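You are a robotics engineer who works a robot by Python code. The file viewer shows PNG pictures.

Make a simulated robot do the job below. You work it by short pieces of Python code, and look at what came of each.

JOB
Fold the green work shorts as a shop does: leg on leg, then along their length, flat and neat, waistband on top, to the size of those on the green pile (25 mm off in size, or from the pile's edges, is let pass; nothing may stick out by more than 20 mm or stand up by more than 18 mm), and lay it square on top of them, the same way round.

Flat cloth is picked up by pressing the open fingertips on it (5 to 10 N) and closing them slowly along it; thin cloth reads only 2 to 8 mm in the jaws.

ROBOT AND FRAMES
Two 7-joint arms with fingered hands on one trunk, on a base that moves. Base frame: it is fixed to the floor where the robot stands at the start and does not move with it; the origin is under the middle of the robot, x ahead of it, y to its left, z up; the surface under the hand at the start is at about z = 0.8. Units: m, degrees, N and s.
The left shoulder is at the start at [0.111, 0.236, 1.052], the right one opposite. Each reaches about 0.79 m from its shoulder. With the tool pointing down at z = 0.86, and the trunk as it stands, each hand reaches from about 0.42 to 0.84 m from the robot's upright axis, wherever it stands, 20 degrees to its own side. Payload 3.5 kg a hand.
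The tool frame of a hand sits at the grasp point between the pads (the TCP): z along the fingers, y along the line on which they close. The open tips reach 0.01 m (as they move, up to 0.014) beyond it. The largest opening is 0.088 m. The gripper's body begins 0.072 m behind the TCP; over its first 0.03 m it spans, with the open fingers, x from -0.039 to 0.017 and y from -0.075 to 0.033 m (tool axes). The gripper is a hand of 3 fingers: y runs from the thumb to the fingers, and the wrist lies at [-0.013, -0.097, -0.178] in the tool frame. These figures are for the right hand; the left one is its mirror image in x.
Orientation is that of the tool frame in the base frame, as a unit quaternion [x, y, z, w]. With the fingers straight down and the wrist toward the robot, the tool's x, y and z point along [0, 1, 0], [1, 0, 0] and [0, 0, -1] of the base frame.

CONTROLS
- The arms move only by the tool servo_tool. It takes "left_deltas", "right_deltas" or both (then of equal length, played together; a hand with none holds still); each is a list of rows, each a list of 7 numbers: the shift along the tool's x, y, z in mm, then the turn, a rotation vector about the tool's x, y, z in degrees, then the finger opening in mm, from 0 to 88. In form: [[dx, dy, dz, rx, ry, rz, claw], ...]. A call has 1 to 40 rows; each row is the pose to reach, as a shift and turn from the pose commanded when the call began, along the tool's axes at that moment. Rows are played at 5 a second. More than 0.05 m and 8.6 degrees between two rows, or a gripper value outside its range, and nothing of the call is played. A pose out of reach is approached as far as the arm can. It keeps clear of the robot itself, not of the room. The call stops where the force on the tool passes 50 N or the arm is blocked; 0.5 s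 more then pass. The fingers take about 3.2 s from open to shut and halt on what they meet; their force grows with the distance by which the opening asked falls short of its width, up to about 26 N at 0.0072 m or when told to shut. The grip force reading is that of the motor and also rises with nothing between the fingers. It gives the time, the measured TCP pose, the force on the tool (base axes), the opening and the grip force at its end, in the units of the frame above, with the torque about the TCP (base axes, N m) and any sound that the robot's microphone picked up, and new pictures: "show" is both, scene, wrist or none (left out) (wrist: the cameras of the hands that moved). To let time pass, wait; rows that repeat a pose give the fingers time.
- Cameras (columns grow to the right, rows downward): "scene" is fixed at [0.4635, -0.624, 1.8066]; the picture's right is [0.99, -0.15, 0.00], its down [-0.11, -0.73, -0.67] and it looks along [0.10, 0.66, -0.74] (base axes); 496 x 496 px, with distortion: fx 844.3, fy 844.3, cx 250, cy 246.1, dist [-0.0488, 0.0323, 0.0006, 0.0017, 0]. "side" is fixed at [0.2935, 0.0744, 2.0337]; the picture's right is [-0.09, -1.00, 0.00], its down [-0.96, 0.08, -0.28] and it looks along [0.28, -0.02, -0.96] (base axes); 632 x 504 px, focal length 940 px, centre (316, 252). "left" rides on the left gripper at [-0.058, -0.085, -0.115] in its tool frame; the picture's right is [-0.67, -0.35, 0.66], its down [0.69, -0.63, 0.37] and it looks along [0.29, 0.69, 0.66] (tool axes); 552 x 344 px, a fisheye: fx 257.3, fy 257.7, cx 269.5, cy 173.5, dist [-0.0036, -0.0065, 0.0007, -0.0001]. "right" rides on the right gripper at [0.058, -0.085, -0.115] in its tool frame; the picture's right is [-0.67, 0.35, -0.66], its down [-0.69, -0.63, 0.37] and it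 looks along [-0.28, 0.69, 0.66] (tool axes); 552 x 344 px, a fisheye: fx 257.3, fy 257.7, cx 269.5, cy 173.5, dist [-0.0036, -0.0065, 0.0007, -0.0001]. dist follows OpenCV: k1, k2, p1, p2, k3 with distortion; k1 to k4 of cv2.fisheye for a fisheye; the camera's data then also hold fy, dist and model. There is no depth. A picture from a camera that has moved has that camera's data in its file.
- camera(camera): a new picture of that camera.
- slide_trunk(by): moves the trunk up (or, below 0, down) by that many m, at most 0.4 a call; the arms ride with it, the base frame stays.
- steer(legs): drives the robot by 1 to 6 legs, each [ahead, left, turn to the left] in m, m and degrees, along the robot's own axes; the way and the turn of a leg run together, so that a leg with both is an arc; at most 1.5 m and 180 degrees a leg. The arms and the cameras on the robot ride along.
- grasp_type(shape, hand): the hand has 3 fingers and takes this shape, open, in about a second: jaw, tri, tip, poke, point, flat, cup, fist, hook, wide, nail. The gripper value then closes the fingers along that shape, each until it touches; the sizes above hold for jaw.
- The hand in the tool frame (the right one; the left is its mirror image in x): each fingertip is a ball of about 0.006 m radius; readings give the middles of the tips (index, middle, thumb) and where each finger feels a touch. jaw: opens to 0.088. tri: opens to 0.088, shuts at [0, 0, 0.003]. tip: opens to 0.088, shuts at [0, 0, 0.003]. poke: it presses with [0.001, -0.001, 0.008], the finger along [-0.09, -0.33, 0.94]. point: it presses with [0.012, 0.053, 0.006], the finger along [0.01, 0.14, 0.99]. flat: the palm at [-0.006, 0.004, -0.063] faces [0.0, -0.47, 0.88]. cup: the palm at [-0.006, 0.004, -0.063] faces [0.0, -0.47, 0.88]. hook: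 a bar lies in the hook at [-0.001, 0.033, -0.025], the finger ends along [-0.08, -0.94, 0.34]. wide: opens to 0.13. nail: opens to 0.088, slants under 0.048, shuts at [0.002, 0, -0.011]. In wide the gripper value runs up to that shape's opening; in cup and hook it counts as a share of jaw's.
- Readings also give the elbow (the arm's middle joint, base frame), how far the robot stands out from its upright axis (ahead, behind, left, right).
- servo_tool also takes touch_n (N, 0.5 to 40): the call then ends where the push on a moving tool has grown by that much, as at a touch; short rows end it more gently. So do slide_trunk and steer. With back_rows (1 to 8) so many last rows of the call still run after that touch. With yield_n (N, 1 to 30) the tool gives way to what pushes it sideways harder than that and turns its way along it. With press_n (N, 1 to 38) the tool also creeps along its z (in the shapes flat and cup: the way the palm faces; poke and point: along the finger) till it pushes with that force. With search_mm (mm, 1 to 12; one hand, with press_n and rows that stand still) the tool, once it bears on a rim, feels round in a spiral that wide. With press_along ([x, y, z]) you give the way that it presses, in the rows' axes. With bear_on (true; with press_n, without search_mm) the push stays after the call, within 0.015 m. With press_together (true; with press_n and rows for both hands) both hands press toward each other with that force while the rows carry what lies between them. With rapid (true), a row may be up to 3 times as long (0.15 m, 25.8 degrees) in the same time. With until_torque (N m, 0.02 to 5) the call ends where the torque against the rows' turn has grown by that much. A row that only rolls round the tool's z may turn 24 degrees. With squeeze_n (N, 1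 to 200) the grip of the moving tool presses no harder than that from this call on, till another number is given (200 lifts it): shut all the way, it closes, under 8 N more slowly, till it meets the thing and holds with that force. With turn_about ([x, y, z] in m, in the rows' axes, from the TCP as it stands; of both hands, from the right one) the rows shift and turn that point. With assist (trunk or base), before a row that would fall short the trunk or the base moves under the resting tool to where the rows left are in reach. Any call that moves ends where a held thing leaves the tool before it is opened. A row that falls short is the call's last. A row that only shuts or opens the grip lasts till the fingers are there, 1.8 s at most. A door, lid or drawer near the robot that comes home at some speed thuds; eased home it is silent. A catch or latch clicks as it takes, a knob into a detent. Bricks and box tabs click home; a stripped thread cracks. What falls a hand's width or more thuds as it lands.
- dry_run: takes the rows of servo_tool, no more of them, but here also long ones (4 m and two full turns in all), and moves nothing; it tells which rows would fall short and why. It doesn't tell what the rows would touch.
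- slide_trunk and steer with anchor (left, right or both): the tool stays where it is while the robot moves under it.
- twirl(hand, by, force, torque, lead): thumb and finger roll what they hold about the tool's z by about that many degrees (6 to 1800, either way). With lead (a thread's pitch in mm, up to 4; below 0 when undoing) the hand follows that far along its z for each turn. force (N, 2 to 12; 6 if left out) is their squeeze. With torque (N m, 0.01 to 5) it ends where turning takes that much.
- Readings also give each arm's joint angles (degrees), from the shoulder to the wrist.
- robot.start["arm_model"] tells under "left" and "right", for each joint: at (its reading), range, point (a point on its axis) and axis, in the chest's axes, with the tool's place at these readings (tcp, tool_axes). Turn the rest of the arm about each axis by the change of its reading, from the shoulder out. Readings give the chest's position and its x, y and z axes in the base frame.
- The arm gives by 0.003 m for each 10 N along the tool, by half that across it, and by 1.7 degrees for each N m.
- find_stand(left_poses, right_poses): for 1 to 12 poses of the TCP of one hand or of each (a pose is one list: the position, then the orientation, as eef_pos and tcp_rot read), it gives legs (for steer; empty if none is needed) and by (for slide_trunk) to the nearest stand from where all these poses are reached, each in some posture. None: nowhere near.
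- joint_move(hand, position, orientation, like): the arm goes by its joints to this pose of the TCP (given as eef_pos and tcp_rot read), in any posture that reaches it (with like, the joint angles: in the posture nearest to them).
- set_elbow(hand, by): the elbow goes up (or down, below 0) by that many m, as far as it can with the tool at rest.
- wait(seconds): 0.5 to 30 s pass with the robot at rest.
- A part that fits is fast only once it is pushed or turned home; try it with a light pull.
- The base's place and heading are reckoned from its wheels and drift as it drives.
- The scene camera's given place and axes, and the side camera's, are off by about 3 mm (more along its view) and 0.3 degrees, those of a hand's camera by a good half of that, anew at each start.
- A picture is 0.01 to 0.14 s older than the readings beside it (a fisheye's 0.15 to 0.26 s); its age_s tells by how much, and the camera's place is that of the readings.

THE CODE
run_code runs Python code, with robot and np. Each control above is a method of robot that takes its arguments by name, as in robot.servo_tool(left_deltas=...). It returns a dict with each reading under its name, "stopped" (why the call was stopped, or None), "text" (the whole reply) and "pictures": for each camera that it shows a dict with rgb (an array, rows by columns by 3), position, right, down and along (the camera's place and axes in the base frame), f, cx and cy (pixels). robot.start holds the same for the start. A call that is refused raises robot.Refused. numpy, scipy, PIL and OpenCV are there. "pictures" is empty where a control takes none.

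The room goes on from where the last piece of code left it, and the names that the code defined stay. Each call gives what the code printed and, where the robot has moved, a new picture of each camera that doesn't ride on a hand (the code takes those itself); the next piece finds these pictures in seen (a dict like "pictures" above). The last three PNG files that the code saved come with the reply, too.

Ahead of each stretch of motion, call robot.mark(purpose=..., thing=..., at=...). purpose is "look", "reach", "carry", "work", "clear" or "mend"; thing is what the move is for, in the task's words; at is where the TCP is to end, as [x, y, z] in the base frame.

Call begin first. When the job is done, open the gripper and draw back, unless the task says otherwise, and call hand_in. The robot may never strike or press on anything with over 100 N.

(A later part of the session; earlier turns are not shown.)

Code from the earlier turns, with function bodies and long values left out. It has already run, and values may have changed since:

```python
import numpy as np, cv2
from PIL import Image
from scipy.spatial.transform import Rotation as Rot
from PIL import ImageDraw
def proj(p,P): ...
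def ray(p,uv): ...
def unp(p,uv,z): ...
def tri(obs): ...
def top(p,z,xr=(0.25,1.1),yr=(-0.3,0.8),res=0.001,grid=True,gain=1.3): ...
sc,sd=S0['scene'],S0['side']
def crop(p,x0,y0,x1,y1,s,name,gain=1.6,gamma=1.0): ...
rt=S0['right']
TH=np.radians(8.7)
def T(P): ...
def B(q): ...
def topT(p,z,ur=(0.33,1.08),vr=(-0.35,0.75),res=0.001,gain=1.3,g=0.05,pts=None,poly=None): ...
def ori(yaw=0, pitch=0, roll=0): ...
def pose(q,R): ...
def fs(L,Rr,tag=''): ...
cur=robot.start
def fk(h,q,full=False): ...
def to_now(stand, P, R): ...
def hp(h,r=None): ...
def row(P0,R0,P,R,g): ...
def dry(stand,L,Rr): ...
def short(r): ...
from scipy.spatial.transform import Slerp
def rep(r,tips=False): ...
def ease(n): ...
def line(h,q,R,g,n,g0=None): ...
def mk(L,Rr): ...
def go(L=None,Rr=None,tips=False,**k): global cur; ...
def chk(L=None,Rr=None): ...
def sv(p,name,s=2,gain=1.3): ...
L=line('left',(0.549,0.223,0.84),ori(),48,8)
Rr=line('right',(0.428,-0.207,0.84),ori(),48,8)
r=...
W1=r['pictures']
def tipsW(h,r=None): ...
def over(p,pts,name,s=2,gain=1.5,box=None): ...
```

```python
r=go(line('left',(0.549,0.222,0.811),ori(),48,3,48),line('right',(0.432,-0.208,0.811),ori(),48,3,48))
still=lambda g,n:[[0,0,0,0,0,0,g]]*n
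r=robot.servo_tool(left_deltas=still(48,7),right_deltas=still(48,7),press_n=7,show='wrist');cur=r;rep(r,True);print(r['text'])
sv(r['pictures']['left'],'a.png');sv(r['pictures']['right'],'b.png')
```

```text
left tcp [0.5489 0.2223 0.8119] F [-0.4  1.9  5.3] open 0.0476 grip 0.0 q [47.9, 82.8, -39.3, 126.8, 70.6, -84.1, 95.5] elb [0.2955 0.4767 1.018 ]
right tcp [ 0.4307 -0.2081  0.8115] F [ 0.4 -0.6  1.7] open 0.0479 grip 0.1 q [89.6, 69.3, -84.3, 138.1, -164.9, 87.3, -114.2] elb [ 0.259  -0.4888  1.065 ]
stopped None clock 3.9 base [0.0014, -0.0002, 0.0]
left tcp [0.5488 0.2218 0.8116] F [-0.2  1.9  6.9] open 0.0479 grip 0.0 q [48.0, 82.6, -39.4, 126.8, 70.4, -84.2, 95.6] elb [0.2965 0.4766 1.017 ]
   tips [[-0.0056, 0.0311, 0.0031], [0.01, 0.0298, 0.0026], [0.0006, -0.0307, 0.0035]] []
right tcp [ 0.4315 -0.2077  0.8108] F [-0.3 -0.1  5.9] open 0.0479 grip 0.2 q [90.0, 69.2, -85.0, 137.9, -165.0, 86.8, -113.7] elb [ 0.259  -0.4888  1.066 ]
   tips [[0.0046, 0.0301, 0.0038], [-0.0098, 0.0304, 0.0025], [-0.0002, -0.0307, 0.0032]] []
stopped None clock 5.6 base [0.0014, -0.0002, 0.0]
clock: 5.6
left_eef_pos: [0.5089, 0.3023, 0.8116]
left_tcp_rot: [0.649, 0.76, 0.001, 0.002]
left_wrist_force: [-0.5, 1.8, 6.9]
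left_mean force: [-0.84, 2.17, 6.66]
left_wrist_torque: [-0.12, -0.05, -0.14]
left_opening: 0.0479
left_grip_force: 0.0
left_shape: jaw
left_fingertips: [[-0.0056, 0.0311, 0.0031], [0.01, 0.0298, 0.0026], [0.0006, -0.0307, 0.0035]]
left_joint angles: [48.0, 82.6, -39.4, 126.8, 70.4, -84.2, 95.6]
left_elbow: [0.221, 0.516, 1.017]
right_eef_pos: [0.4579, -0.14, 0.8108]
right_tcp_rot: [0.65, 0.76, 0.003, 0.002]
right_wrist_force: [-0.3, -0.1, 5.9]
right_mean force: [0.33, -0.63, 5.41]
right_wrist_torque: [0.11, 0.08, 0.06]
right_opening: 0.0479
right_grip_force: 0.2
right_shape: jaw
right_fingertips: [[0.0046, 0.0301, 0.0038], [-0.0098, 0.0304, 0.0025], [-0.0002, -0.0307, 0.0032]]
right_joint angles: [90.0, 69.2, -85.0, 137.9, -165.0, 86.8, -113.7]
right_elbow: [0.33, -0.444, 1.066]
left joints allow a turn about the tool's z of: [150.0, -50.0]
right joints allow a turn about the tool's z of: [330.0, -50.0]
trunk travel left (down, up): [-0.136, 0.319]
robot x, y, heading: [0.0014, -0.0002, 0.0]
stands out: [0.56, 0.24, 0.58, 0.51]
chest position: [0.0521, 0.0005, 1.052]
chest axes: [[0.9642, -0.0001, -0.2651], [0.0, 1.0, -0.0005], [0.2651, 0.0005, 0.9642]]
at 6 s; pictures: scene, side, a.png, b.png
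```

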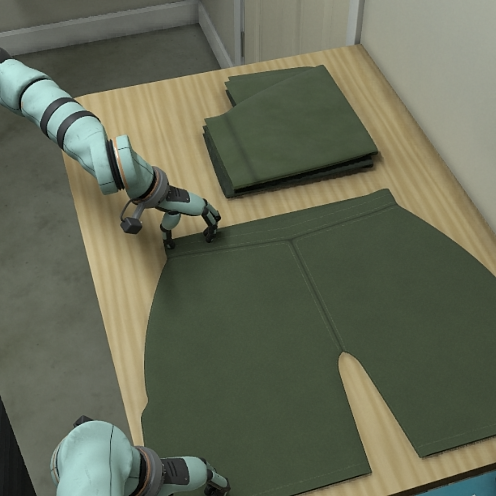

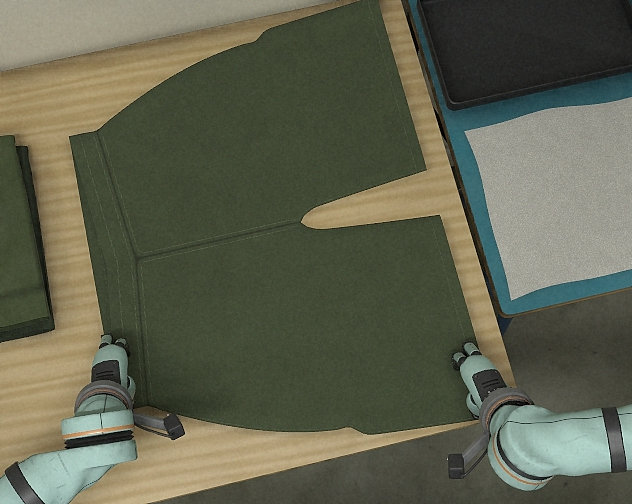

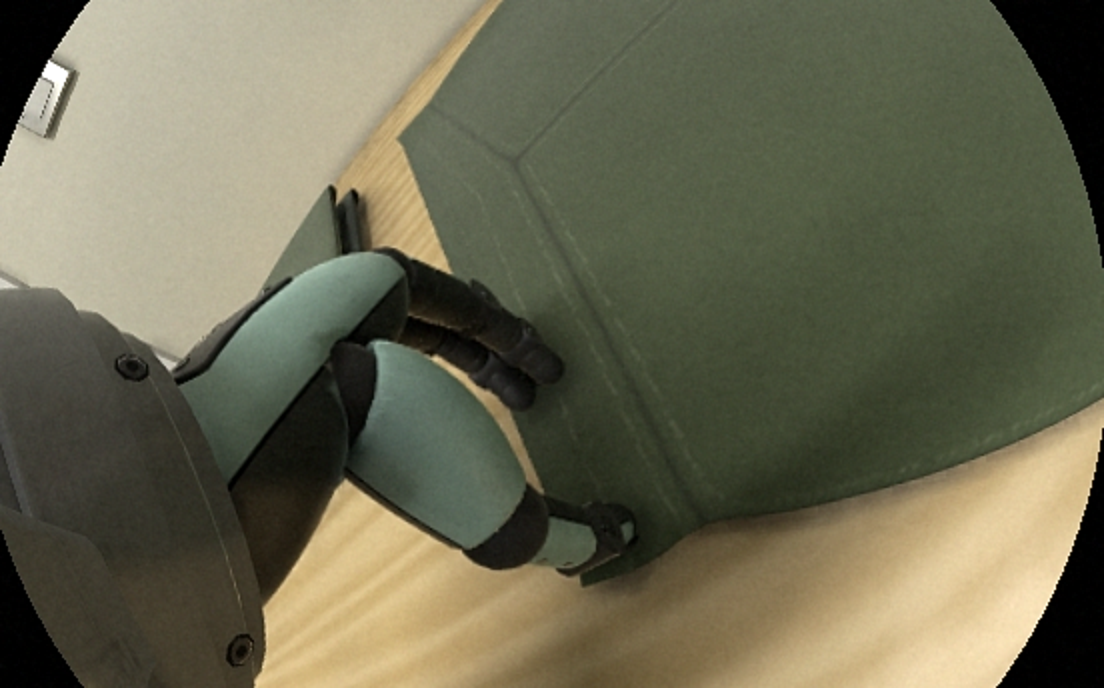

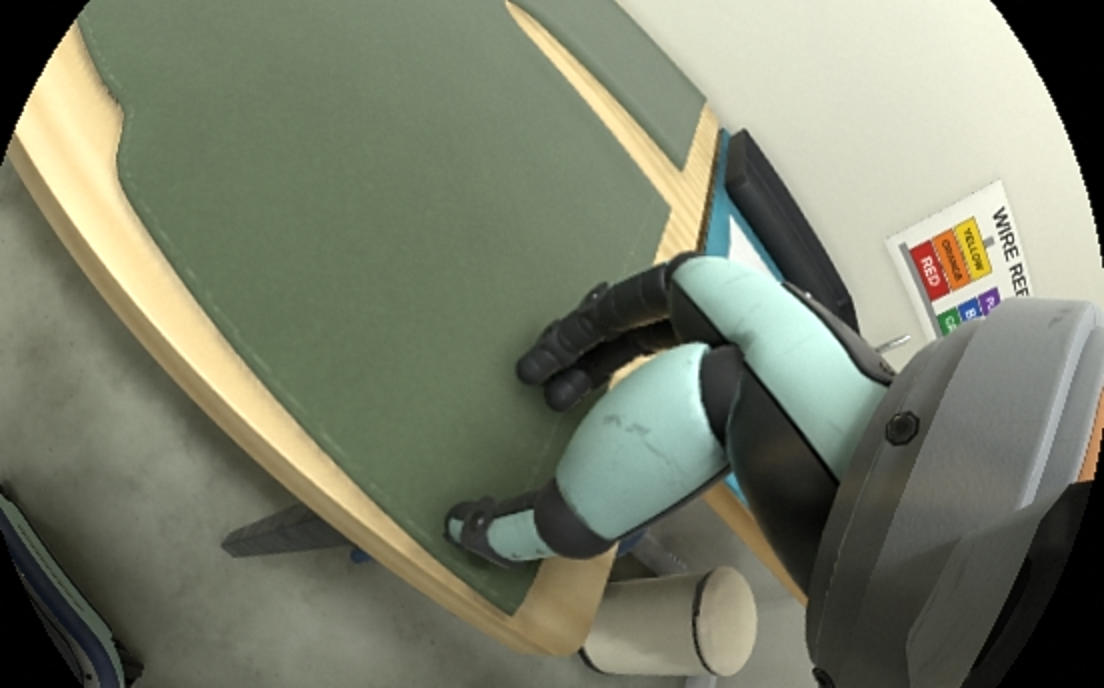

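```python
rows=[[0,0,0,0,0,0,g] for g in list(range(44,-1,-4))+[0,0]]
r=robot.servo_tool(left_deltas=rows,right_deltas=rows,press_n=7,show='wrist');cur=r;rep(r,True);print(r['text'])
W2=r['pictures']
over(W2['left'],[],'a.png',4,2.0,(150,120,420,344));over(W2['right'],[],'b.png',4,2.0,(150,120,420,344))
```

```text
left tcp [0.5487 0.2218 0.8108] F [ 0.3 -1.1  6.9] open 0.0101 grip 25.8 q [47.7, 82.6, -39.3, 126.7, 70.2, -83.8, 95.4] elb [0.2955 0.4768 1.017 ]
   tips [[-0.0038, 0.01, 0.0022], [0.0088, 0.0085, 0.0019], [-0.0011, -0.0046, 0.0006]] []
right tcp [ 0.4318 -0.2073  0.8107] F [2.4 1.6 8.1] open 0.0059 grip 26.1 q [91.2, 69.2, -86.4, 137.8, -165.0, 86.1, -112.6] elb [ 0.2603 -0.487   1.07  ]
   tips [[0.005, 0.0094, 0.0034], [-0.0098, 0.0096, 0.0034], [-0.0003, -0.0043, -0.0008]] []
stopped None clock 11.5 base [0.0014, -0.0002, 0.0]
clock: 11.5
left_eef_pos: [0.5088, 0.3022, 0.8108]
left_tcp_rot: [0.65, 0.76, 0.0, 0.002]
left_wrist_force: [0.5, -1.0, 6.9]
left_mean force: [-0.09, 0.9, 6.64]
left_wrist_torque: [-0.1, 0.05, -0.05]
left_opening: 0.0101
left_grip_force: 25.8
left_shape: jaw
left_fingertips: [[-0.0038, 0.01, 0.0022], [0.0088, 0.0085, 0.0019], [-0.0011, -0.0046, 0.0006]]
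left_joint angles: [47.7, 82.6, -39.3, 126.7, 70.2, -83.8, 95.4]
left_elbow: [0.22, 0.516, 1.017]
right_eef_pos: [0.4582, -0.1396, 0.8107]
right_tcp_rot: [0.649, 0.76, 0.003, 0.003]
right_wrist_force: [2.1, 1.9, 8.1]
right_mean force: [1.22, 0.65, 6.99]
right_wrist_torque: [0.05, 0.09, 0.09]
right_opening: 0.0059
right_grip_force: 26.1
right_shape: jaw
right_fingertips: [[0.005, 0.0094, 0.0034], [-0.0098, 0.0096, 0.0034], [-0.0003, -0.0043, -0.0008]]
right_joint angles: [91.2, 69.2, -86.4, 137.8, -165.0, 86.1, -112.6]
right_elbow: [0.331, -0.442, 1.07]
left joints allow a turn about the tool's z of: [150.0, -50.0]
right joints allow a turn about the tool's z of: [330.0, -50.0]
trunk travel left (down, up): [-0.136, 0.319]
robot x, y, heading: [0.0014, -0.0002, 0.0]
stands out: [0.55, 0.24, 0.58, 0.51]
chest position: [0.052, 0.0003, 1.052]
chest axes: [[0.9643, -0.0001, -0.265], [0.0001, 1.0, -0.0002], [0.265, 0.0002, 0.9643]]
at 12 s; pictures: scene, side, a.png, b.png
```

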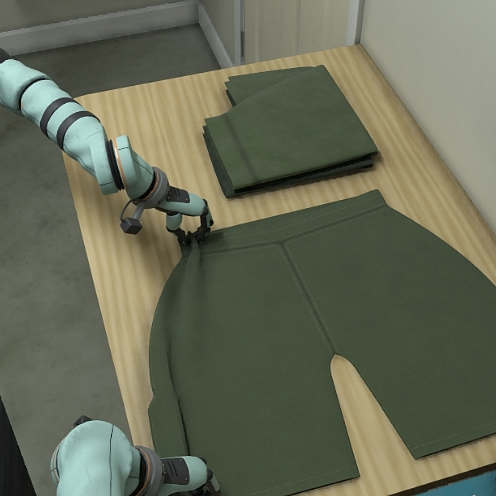

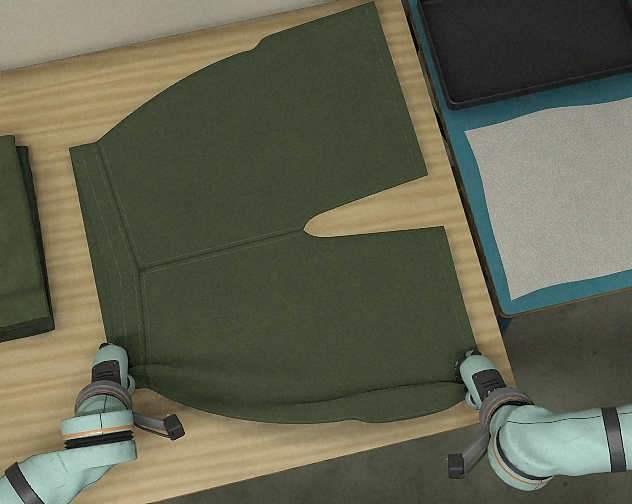

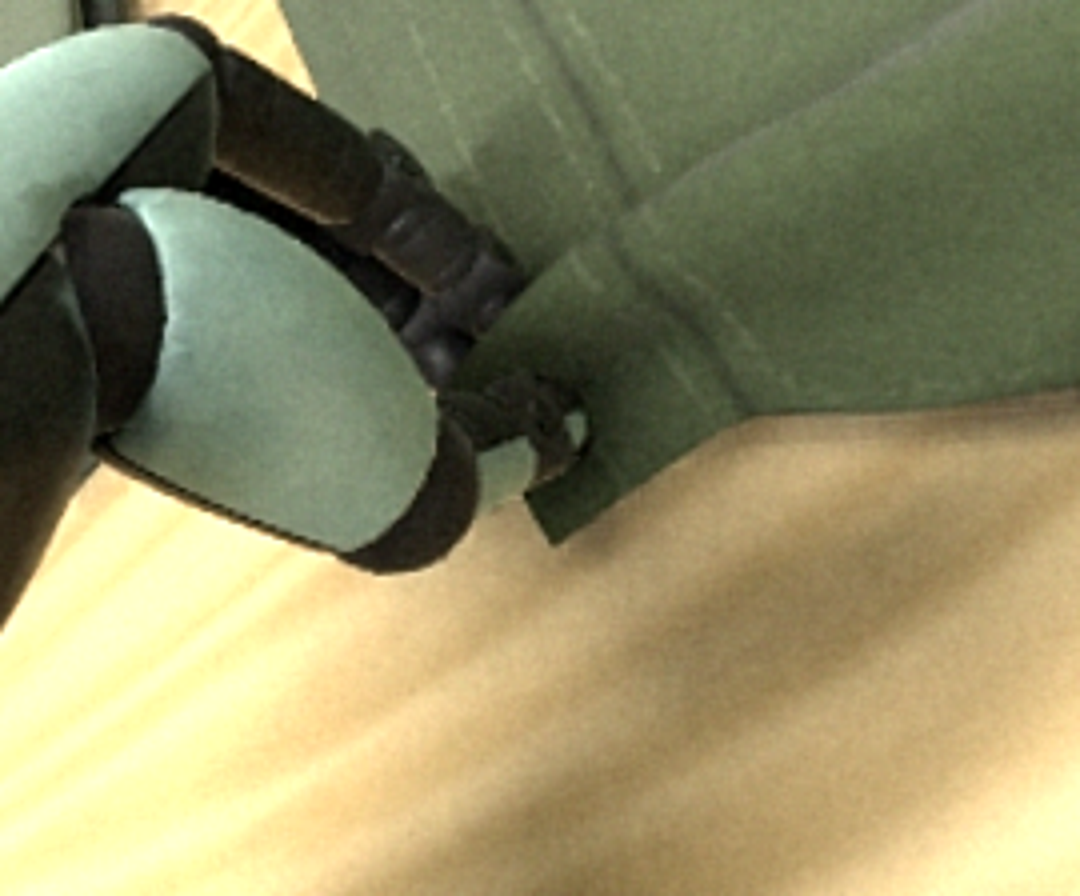

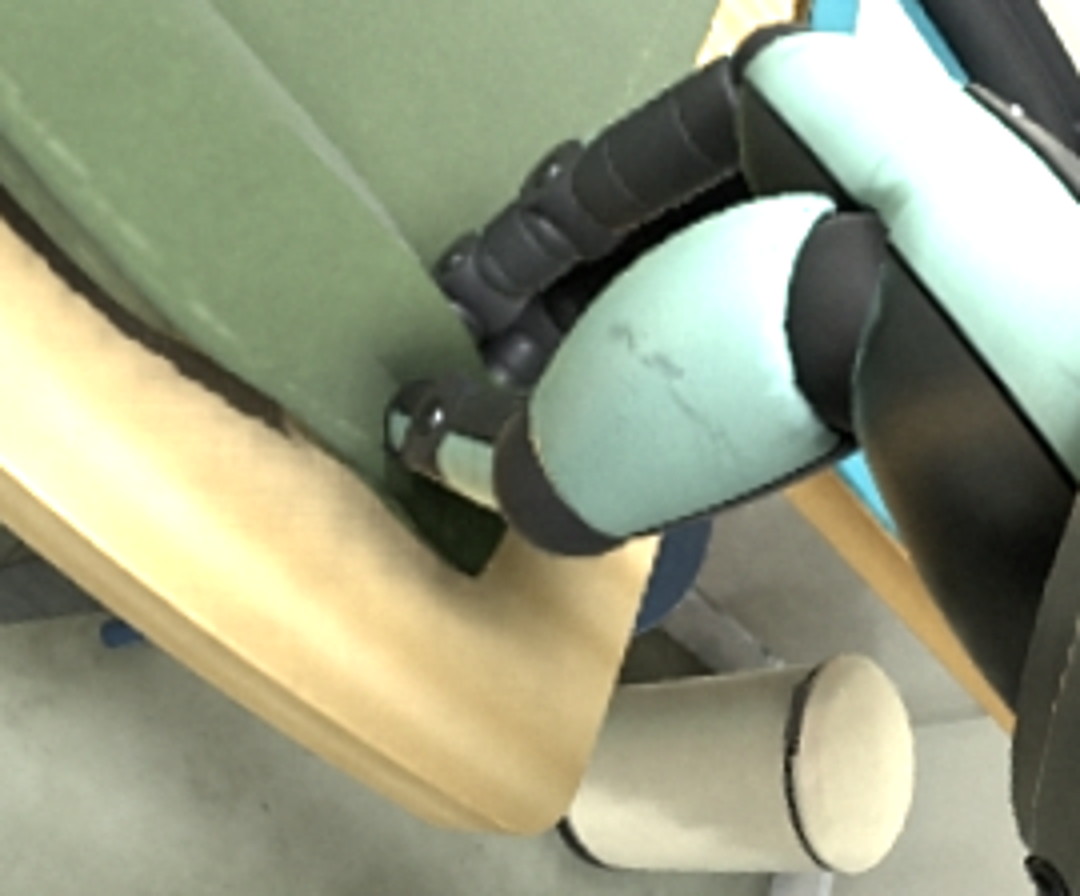

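```python
topT(seen['side'],0.802,vr=(-0.35,0.45)).save('a.png')
for n,uv in [('wb far',(69,148.5)),('crotch',(304,230)),('seam',(141,269)),('hem near in',(444,226)),('hem far in',(428,175)),('hem far out',(374,2))]:
    print(n,T(unp(seen['side'],uv,0.802))[0])
for n,uv in [('wb far',(69,136.5)),('crotch',(301,221)),('seam',(138,258)),('hem near in',(440,215)),('hem far in',(426,170))]:
    print('was',n,T(unp(sd,uv,0.802))[0])
def dry2(seq):
    kw={'left_deltas':[],'right_deltas':[]}
    for st,l,rr in seq:
        for h,(q,R) in (('left',l),('right',rr)):
            P0,R0=hp(h);kw[h+'_deltas'].append(row(P0,R0,*to_now(st,B(q),R),0))
    return robot.dry_run(**kw)
c=0.688;rl=0.137;rr_=0.254
def arcp(a,k=1,c=c):
    a=np.radians(a)
    return ((c-rl*np.cos(a),0.222,0.811+(rl-0.008)*k*np.sin(a)),ori()),((c-rr_*np.cos(a),-0.207,0.811+(rr_-0.008)*k*np.sin(a)),ori())
s0=(0.0014,0,-8.7)
for s1 in [(0.24,0.07,-8.7),(0.22,0.05,-8.7),(0.24,0.08,0),(0.22,0.06,0)]:
    seq=[(s0,*arcp(a)) for a in (20,40,60,80,100)]
    seq+=[(tuple(np.array(s0)+(np.array(s1)-s0)*t),*arcp(100)) for t in (0.33,0.66,1)]
    seq+=[(s1,*arcp(a,0.9)) for a in (120,140,160,175)]
    print(s1,short(dry2(seq)))
```

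```text
wb far [0.8861 0.2466 0.802 ]
crotch [ 0.6906 -0.0479  0.802 ]
seam [0.6885 0.1802 0.802 ]
hem near in [ 0.6509 -0.2367  0.802 ]
hem far in [ 0.7285 -0.2354  0.802 ]
hem far out [ 1.0116 -0.2309  0.802 ]
was wb far [0.9042 0.2437 0.802 ]
was crotch [ 0.7042 -0.0469  0.802 ]
was seam [0.7047 0.1813 0.802 ]
was hem near in [ 0.6676 -0.2357  0.802 ]
was hem far in [ 0.7364 -0.2347  0.802 ]
(0.24, 0.07, -8.7) right hand would fall short: row 5 (row 5: joint 7 at its end (1 is at the shoulder); short by 0.026 m and 0.0 degrees; another posture of the arm reaches the last pose; 
(0.22, 0.05, -8.7) right hand would fall short: row 5 (row 5: joint 7 at its end (1 is at the shoulder); short by 0.026 m and 0.0 degrees; another posture of the arm reaches the last pose; 
(0.24, 0.08, 0) right hand would fall short: row 5 (row 5: joint 7 at its end (1 is at the shoulder); short by 0.026 m and 0.0 degrees; another posture of the arm reaches the last pose; 
(0.22, 0.06, 0) right hand would fall short: row 5 (row 5: joint 7 at its end (1 is at the shoulder); short by 0.026 m and 0.0 degrees; another posture of the arm reaches the last pose;
at 12 s; pictures: scene, side, a.png
```

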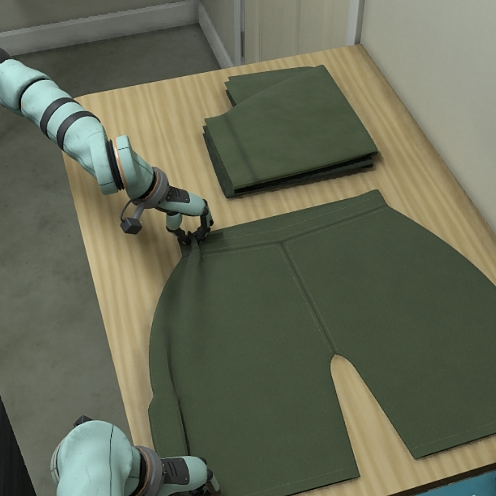

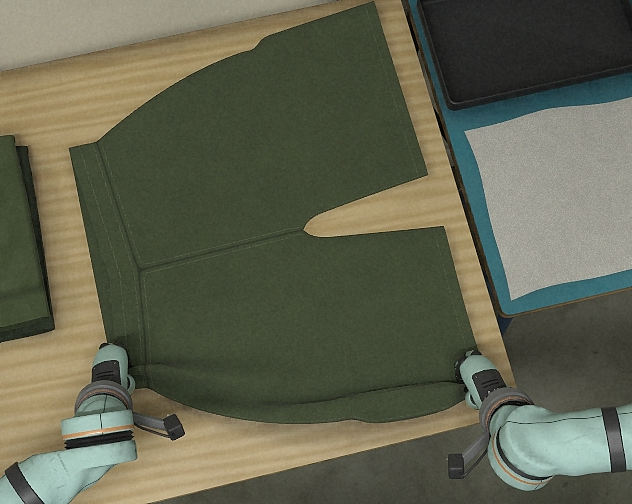

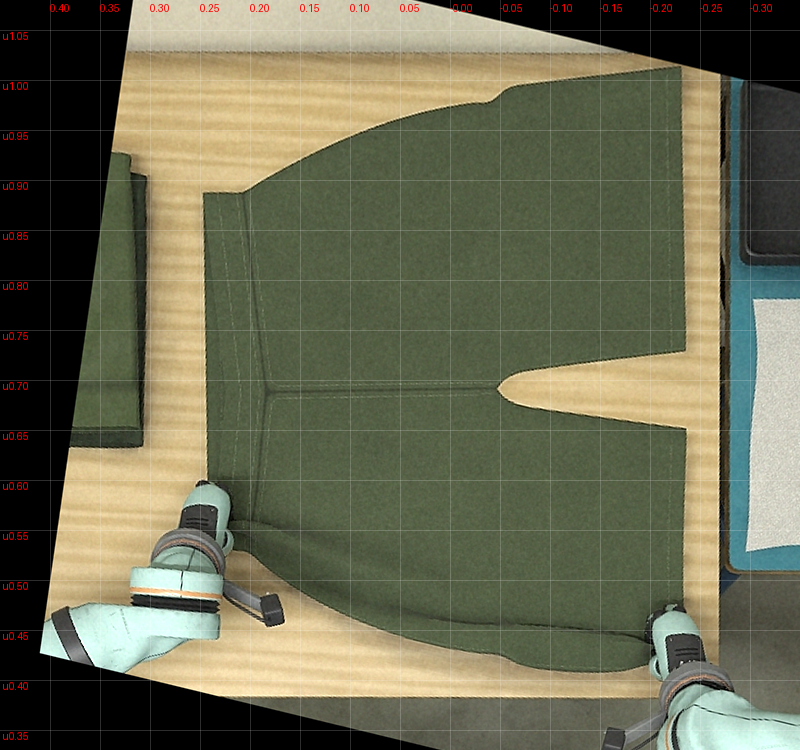

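```python
for A in (80,88):
  for s1 in [(0.24,0.07,-8.7),(0.22,0.06,-8.7)]:
    seq=[(s0,*arcp(a)) for a in np.linspace(0,A,6)[1:]]
    seq+=[(tuple(np.array(s0)+(np.array(s1)-s0)*t),*arcp(A)) for t in (0.33,0.66,1)]
    seq+=[(s1,*arcp(a,0.9)) for a in (100,120,140,160,175)]
    print(A,s1,short(dry2(seq)))
angs=85*ease(14)
L=[(*arcp(a)[0],0) for a in angs];Rr=[(*arcp(a)[1],0) for a in angs]
if chk(L,Rr):
    robot.mark(purpose='work',thing='green work shorts: fold near leg onto far leg',at=list(B([0.83,0.222,0.825])))
    r=go(L,Rr,show='wrist');W3=r['pictures'];sv(W3['left'],'a.png',gain=1.6);sv(W3['right'],'b.png',gain=1.6)
```

```text
80 (0.24, 0.07, -8.7) left hand would fall short: row 8, 9 (row 8: joint 4 at its end (1 is at the shoulder); short by 0.04 m and 0.0 degrees; another posture of the arm reaches the last pose;
80 (0.22, 0.06, -8.7) left hand would fall short: row 8 (row 8: joint 4 at its end (1 is at the shoulder); short by 0.018 m and 0.0 degrees; another posture of the arm reaches the last pose; w
88 (0.24, 0.07, -8.7) left hand would fall short: row 8 (row 8: joint 4 at its end (1 is at the shoulder); short by 0.019 m and 0.0 degrees; another posture of the arm reaches the last pose; w
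88 (0.22, 0.06, -8.7) every row is in reach
every row is in reach
left tcp [0.6768 0.2218 0.9356] F [-0.1 -0.5  1.4] open 0.0056 grip 25.6 q [73.8, 71.6, -38.5, 95.9, 90.1, -96.9, 75.8] elb [0.3695 0.4179 1.04  ]
right tcp [ 0.6685 -0.2085  1.0507] F [-0.4  0.1 -0.8] open 0.0032 grip 26.2 q [119.5, 48.4, -78.2, 67.6, -120.8, 85.8, -165.3] elb [ 0.3306 -0.3713  1.171 ]
stopped None clock 15.3 base [0.0014, -0.0002, 0.0]
at 15 s; pictures: scene, side, a.png, b.png
```

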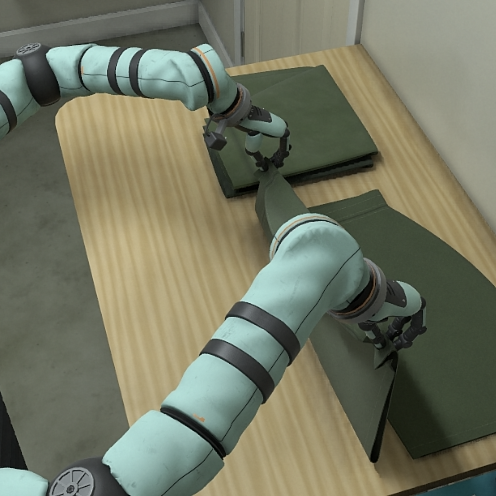

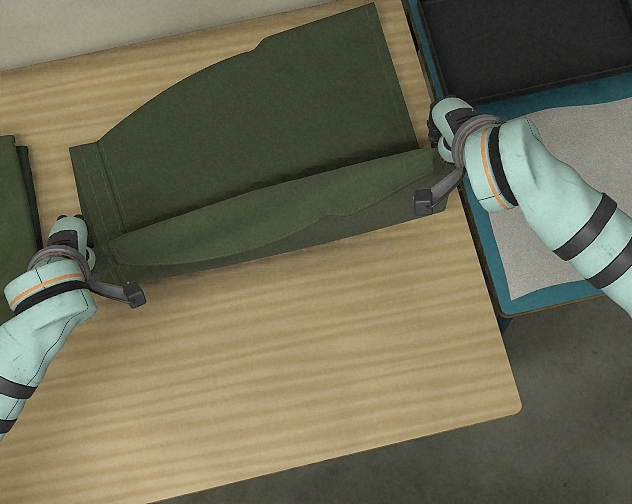

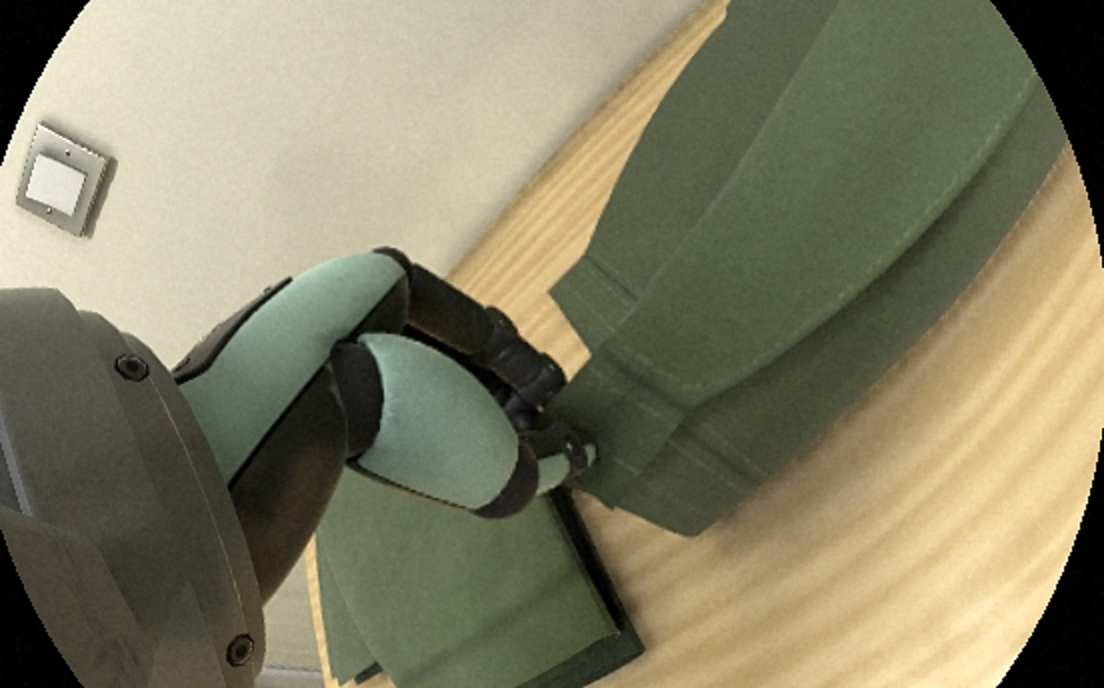

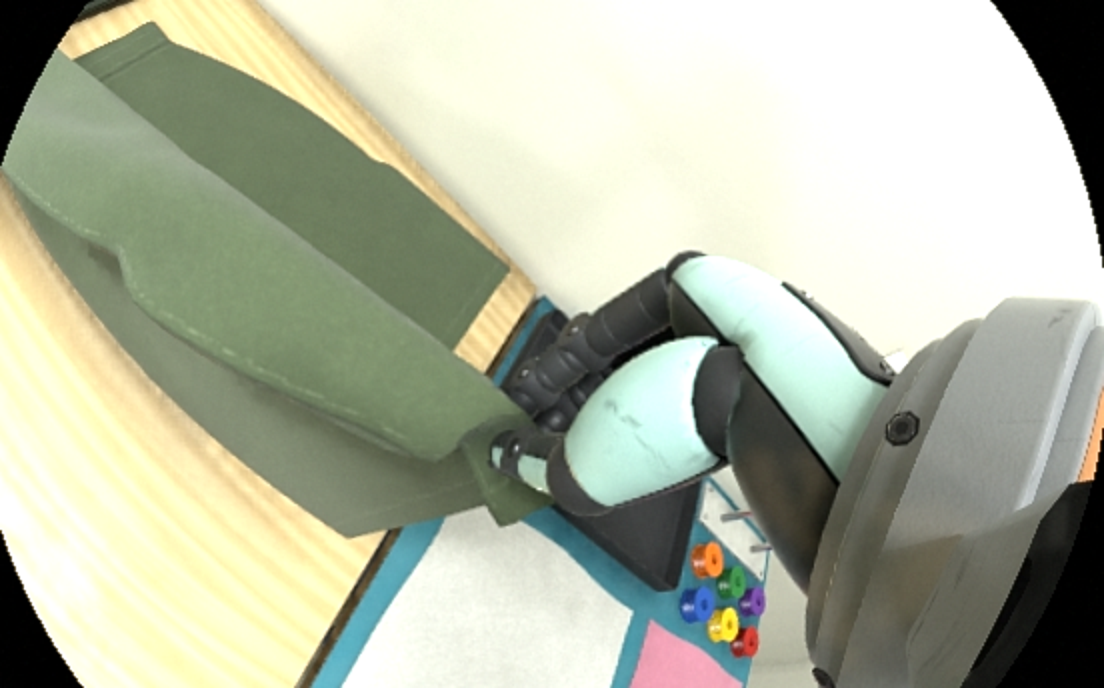

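```python
topT(seen['side'],0.802,vr=(-0.35,0.45)).save('a.png')
for n,uv in [('wb far',(69,148.5)),('hem far out',(374,2))]:
    print(n,T(unp(seen['side'],uv,0.802))[0])
Lq,Rq=T(hp('left')[0]),T(hp('right')[0])
for s1,s2 in [((0.205,0.08,-8.7),(0.26,0.08,-8.7)),((0.205,0.08,-12),(0.26,0.08,-12)),((0.205,0.09,-15),(0.26,0.09,-15))]:
    d=np.array([s2[0]-s1[0],0,0])
    seq=[(tuple(np.array(s0)+(np.array(s1)-s0)*t),(Lq,ori()),(Rq,ori())) for t in (0.33,0.66,1)]
    seq+=[(s2,*arcp(a,0.9)) for a in (120,140,160,175)]
    seq+=[(s2,((0.85,0.222,0.92),ori()),((0.95,-0.207,0.92),ori()))]
    seq+=[(s2,((0.90,0.12,0.92),ori(-45)),((0.82,-0.14,0.92),ori(-45)))]
    seq+=[(s2,((0.953,-0.03,z),ori(-90)),((0.725,-0.03,z),ori(-90))) for z in (0.88,0.81,0.95,1.08)]
    print(s2,short(dry2(seq)))
```

```text
wb far [0.8861 0.2466 0.802 ]
hem far out [ 1.0116 -0.2309  0.802 ]
(0.26, 0.08, -8.7) left hand would fall short: row 10, 11, 12, 13 (row 10: the arm is stretched; short by 0.011 m and 3.0 degrees; no clear posture reaches the last pose from here; it does 
(0.26, 0.08, -12) left hand would fall short: row 13 (row 13: joint 4 at its end (1 is at the shoulder); short by 0.13 m and 0.0 degrees; no clear posture reaches the last pose from here;  | right hand would fall short: row 13 (row 13: the arm would meet the other arm; short by 0.13 m and 0.0 degrees; another posture of the arm reaches the last pose; with ass
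(0.26, 0.09, -15) left hand would fall short: row 3, 13 (row 3: joint 4 at its end (1 is at the shoulder); short by 0.013 m and 0.0 degrees; no clear posture reaches the last pose from her
at 16 s; pictures: scene, side, a.png
```

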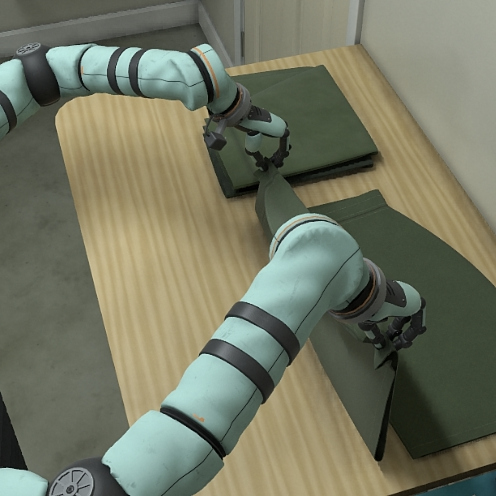

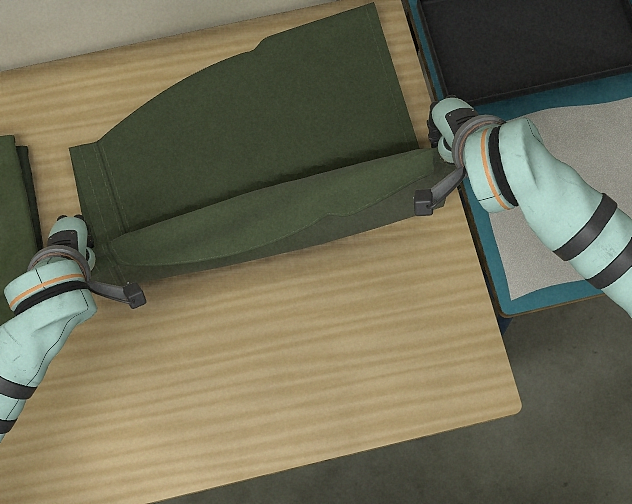

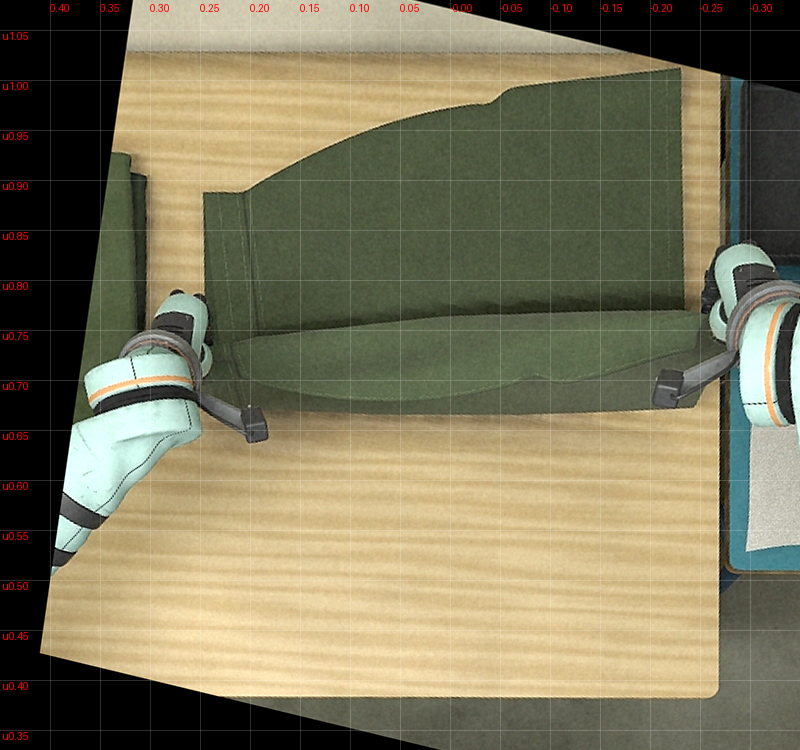

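```python
def stand():
    x=cur['robot x, y, heading'];return np.r_[T([x[0],x[1],0])[:2],x[2]-np.degrees(TH)]
def leg(st):
    x=cur['robot x, y, heading'];d=B([st[0],st[1],0])[:2]-np.array(x[:2]);turn=st[2]+np.degrees(TH)-x[2]
    h=np.radians(x[2]+turn/2);t=np.radians(turn);k=1 if abs(t)<1e-6 else (t/2)/np.sin(t/2)
    return [float(k*(d[0]*np.cos(h)+d[1]*np.sin(h))),float(k*(-d[0]*np.sin(h)+d[1]*np.cos(h))),float(turn)]
print(leg((0.198,0.08,-13)))
r=robot.steer(legs=[leg((0.198,0.08,-13))],anchor='both');cur=r;rep(r);print(stand());print(r['text'])
```

```text
[0.17803660988870976, 0.1160156436762407, -4.300000000000001]
left tcp [0.6798 0.2167 0.937 ] F [-0.2  0.   0.9] open 0.0056 grip 26.4 q [72.6, 87.4, -37.2, 144.2, 107.6, -115.5, 124.7] elb [0.5532 0.5142 1.084 ]
right tcp [ 0.6681 -0.2142  1.0507] F [ 0.9  1.1 -1.2] open 0.0032 grip 26.4 q [118.5, 80.6, -72.8, 116.1, -117.8, 90.1, -153.0] elb [ 0.3715 -0.4281  1.178 ]
stopped None clock 20.7 base [0.1821, 0.1049, -4.8]
[  0.1959   0.0761 -13.5   ]
clock: 20.7
left_eef_pos: [0.6392, 0.317, 0.937]
left_tcp_rot: [0.655, 0.755, 0.0, -0.004]
left_wrist_force: [-0.2, 0.0, 0.9]
left_wrist_torque: [0.06, 0.08, -0.07]
left_opening: 0.0056
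left_grip_force: 26.4
left_shape: jaw
left_fingertips: [[-0.0052, 0.01, 0.0027], [0.0092, 0.0079, 0.0021], [-0.001, -0.0039, 0.001]]
left_joint angles: [72.6, 87.4, -37.2, 144.2, 107.6, -115.5, 124.7]
left_elbow: [0.469, 0.592, 1.084]
right_eef_pos: [0.6928, -0.1107, 1.0507]
right_tcp_rot: [0.657, 0.754, -0.003, -0.006]
right_wrist_force: [0.7, 1.2, -1.2]
right_wrist_torque: [0.09, 0.25, 0.05]
right_opening: 0.0032
right_grip_force: 26.4
right_shape: jaw
right_fingertips: [[0.0047, 0.0081, 0.0035], [-0.0092, 0.0086, 0.0031], [-0.0012, -0.0037, 0.0008]]
right_joint angles: [118.5, 80.6, -72.8, 116.1, -117.8, 90.1, -153.0]
right_elbow: [0.432, -0.367, 1.178]
trunk travel left (down, up): [-0.135, 0.319]
robot x, y, heading: [0.1821, 0.1049, -4.8]
stands out: [0.57, 0.26, 0.56, 0.52]
chest position: [0.2384, 0.1034, 1.0504]
chest axes: [[0.9601, -0.0779, -0.2684], [0.0808, 0.9967, -0.0002], [0.2676, -0.0215, 0.9633]]
at 21 s; pictures: scene, side
```

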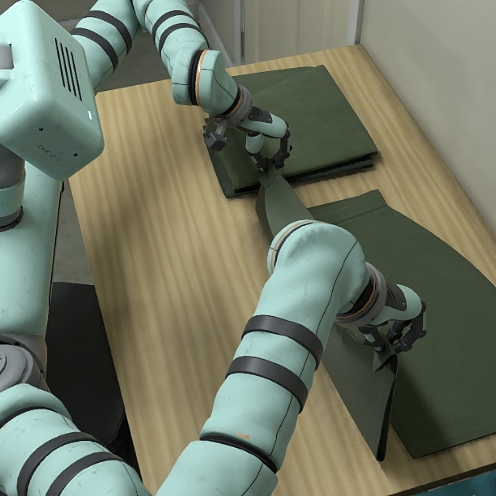

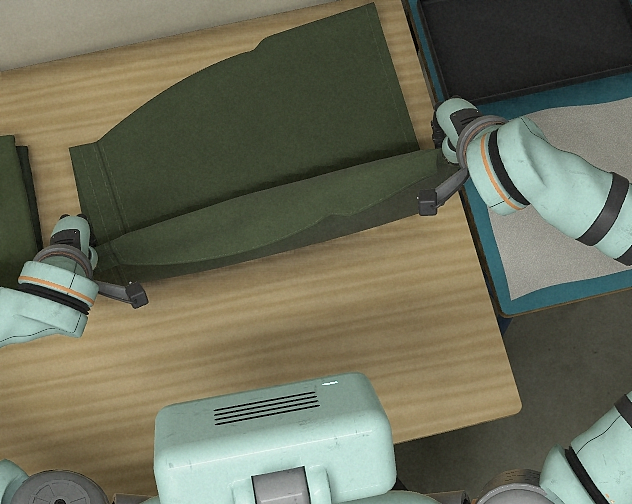

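```python
r=robot.steer(legs=[leg((0.256,0.081,-13.5))]);cur=r;rep(r);print(stand())
P={c_:robot.camera(camera=c_)['pictures'][c_] for c_ in ('left','right','side','scene')}
sv(P['left'],'a.png',gain=1.6);sv(P['right'],'b.png',gain=1.3)
pts=np.r_[tipsW('left'),tipsW('right')]
over(P['scene'],pts,'c.png',3,1.5,(200,100,496,450))
```

```text
left tcp [0.7395 0.2219 0.9371] F [-0.8  0.4  1.4] open 0.0056 grip 26.1 q [72.6, 87.6, -37.1, 144.4, 107.6, -115.4, 124.7] elb [0.6116 0.5195 1.085 ]
right tcp [ 0.7274 -0.2087  1.0513] F [-0.1  0.1 -1.8] open 0.0032 grip 26.0 q [118.6, 80.7, -72.8, 116.2, -117.8, 90.2, -152.9] elb [ 0.431  -0.4231  1.178 ]
stopped None clock 22.9 base [0.2398, 0.1215, -4.6]
[  0.2554   0.0838 -13.3   ]
at 23 s; pictures: scene, side, a.png, b.png, c.png
```

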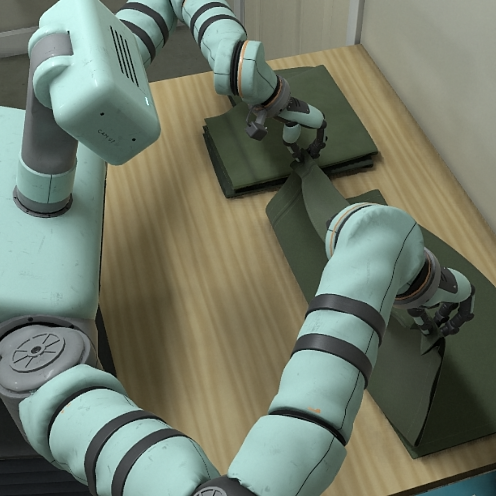

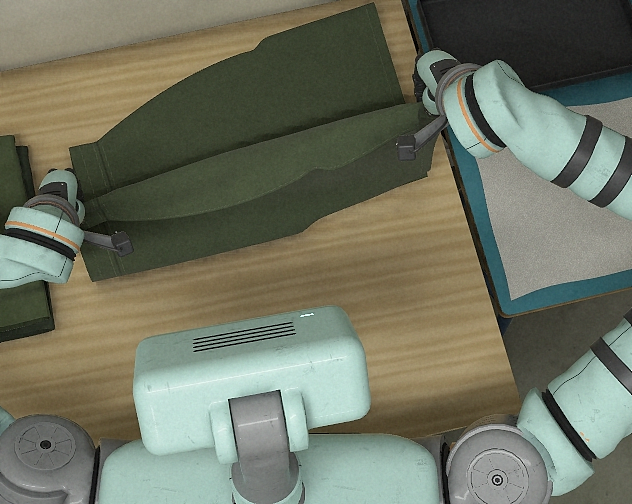

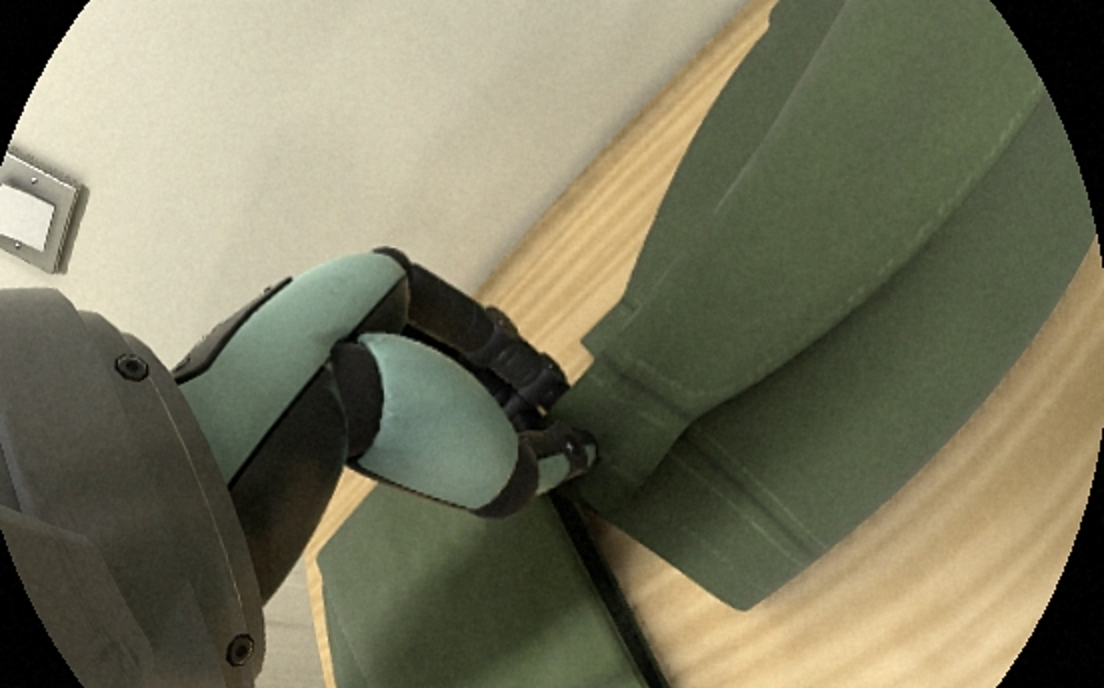

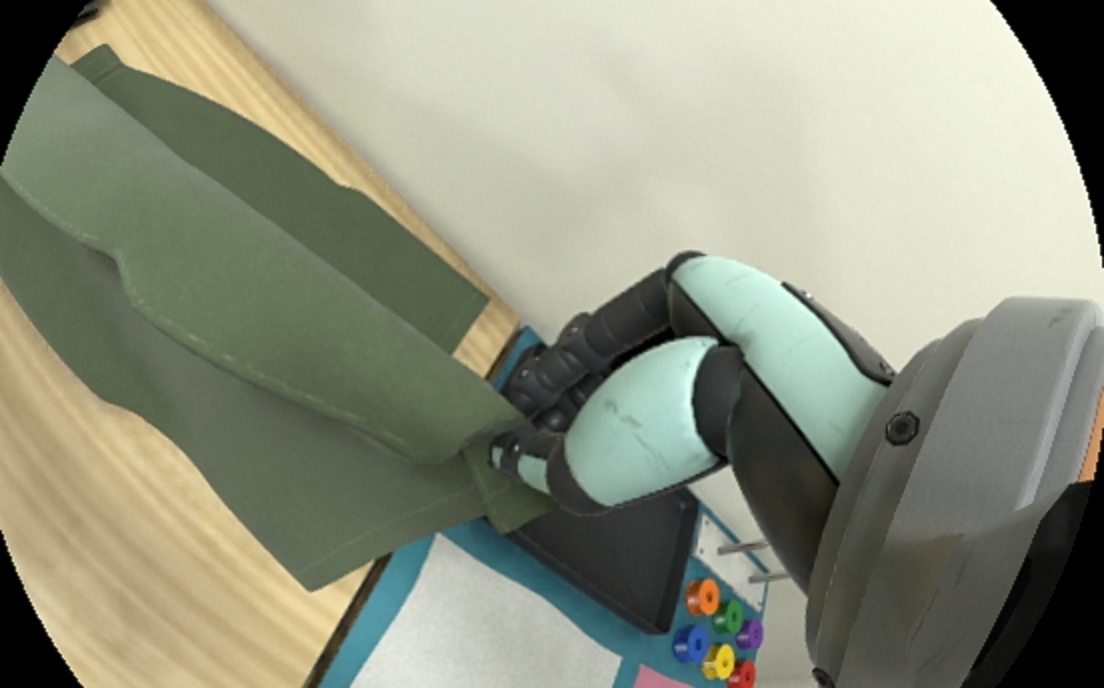

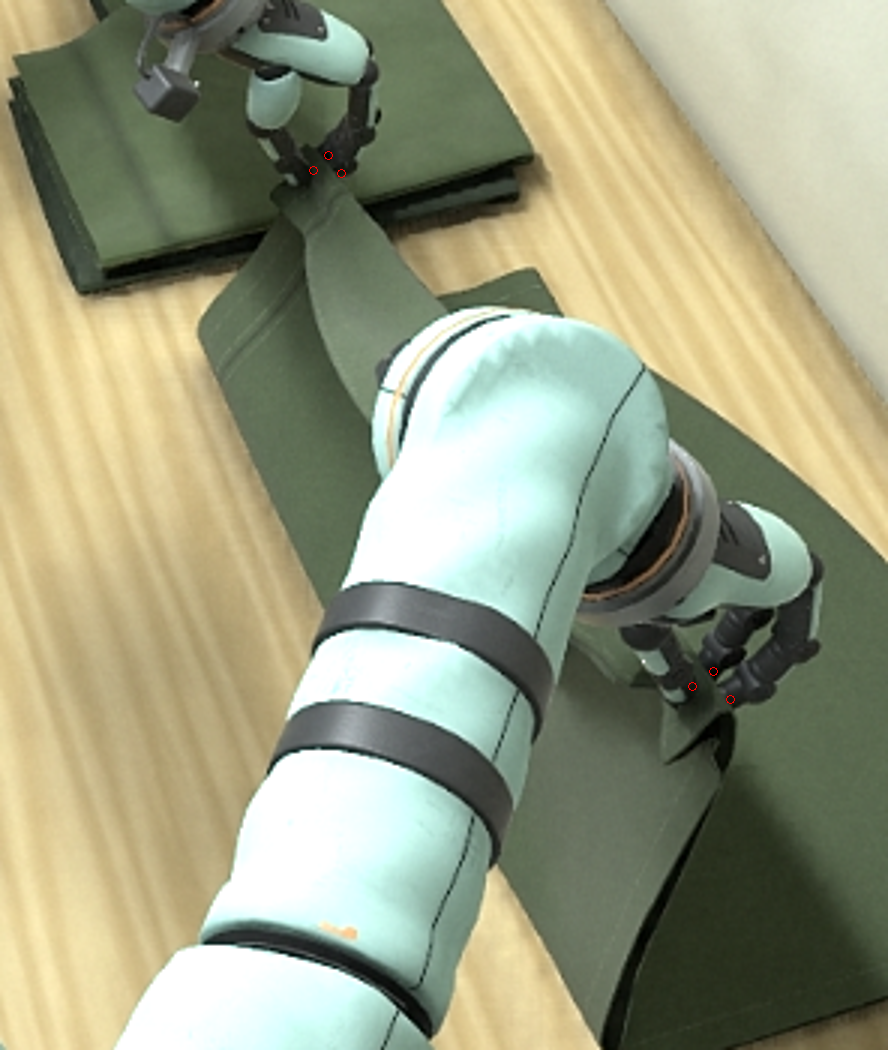

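```python
print('hem far out',T(unp(P['right'],(244.5,149),0.803)),'wb',T(unp(P['right'],(53,22),0.805)),T(unp(P['left'],(291.5,171.5),0.805)))
print('before: hem far out',T(unp(W3['right'],(255,133.5),0.803)),'wb',T(unp(W3['right'],(76,11),0.805)),T(unp(W3['left'],(275.5,146),0.805)))
def arc2(h,c,rad,v,zend,n):
    q0=T(hp(h)[0]);z0=0.805
    a0=np.arctan2(q0[2]-z0,q0[0]-c);r0=np.hypot(q0[2]-z0,q0[0]-c)
    a1=np.arctan2(zend-z0,rad);r1=np.hypot(zend-z0,rad)
    out=[]
    for s in ease(n):
        a=a0+(a1-a0)*s;rr=(r0+(r1-r0)*s)*(1-0.04*np.sin(np.pi*s))
        out.append(((c+rr*np.cos(a),q0[1]+(v-q0[1])*s,z0+rr*np.sin(a)),ori(),0))
    return out
L=arc2('left',0.6885,0.139,0.225,0.833,14);Rr=arc2('right',0.694,0.251,-0.204,0.833,14)
print(np.array([l[0] for l in L]),np.array([l[0] for l in Rr]))
if chk(L,Rr):
    r=go(L,Rr,show='wrist');W4=r['pictures'];sv(W4['left'],'a.png',gain=1.6);sv(W4['right'],'b.png',gain=1.4)
    topT(robot.camera(camera='side')['pictures']['side'],0.808,vr=(-0.35,0.45),ur=(0.55,1.08),res=0.0007,gain=1.8).save('c.png')
```

```text
hem far out [[ 1.015  -0.2355  0.803 ]] wb [[0.8907 0.2375 0.805 ]] [[0.887  0.2416 0.805 ]]
before: hem far out [[ 1.015  -0.2317  0.803 ]] wb [[0.8857 0.2384 0.805 ]] [[0.8832 0.2415 0.805 ]]
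[[0.7448 0.222  0.9341]
 [0.7516 0.2222 0.9299]
 [0.7593 0.2224 0.9244]
 [0.7675 0.2227 0.9178]
 [0.776  0.2229 0.9102]
 [0.7844 0.2232 0.9018]
 [0.7925 0.2234 0.8927]
 [0.8001 0.2237 0.8832]
 [0.807  0.224  0.8735]
 [0.8131 0.2242 0.8639]
 [0.8183 0.2245 0.8547]
 [0.8224 0.2247 0.8462]
 [0.8254 0.2249 0.8388]
 [0.8275 0.225  0.833 ]] [[ 0.7411 -0.2085  1.0479]
 [ 0.7587 -0.2083  1.0422]
 [ 0.7789 -0.2079  1.034 ]
 [ 0.8007 -0.2076  1.0229]
 [ 0.8231 -0.2072  1.0089]
 [ 0.8452 -0.2068  0.9922]
 [ 0.8661 -0.2064  0.9731]
 [ 0.8852 -0.2059  0.9521]
 [ 0.9021 -0.2055  0.93  ]
 [ 0.9162 -0.2051  0.9074]
 [ 0.9274 -0.2048  0.8853]
 [ 0.9358 -0.2045  0.8648]
 [ 0.9415 -0.2042  0.847 ]
 [ 0.945  -0.204   0.833 ]]
every row is in reach
left tcp [0.8273 0.2246 0.8325] F [-0.5 -0.4  1.6] open 0.0056 grip 25.8 q [56.1, 75.4, -40.5, 126.8, 77.2, -100.3, 106.8] elb [0.6228 0.5066 1.001 ]
right tcp [ 0.9455 -0.2042  0.8329] F [-0.8  0.5  1.2] open 0.0032 grip 25.6 q [97.2, 42.0, -79.1, 62.0, -123.7, 59.2, -160.3] elb [ 0.5774 -0.319   1.049 ]
stopped None clock 29.4 base [0.2396, 0.1214, -4.6]
at 29 s; pictures: scene, side, a.png, b.png, c.png
```

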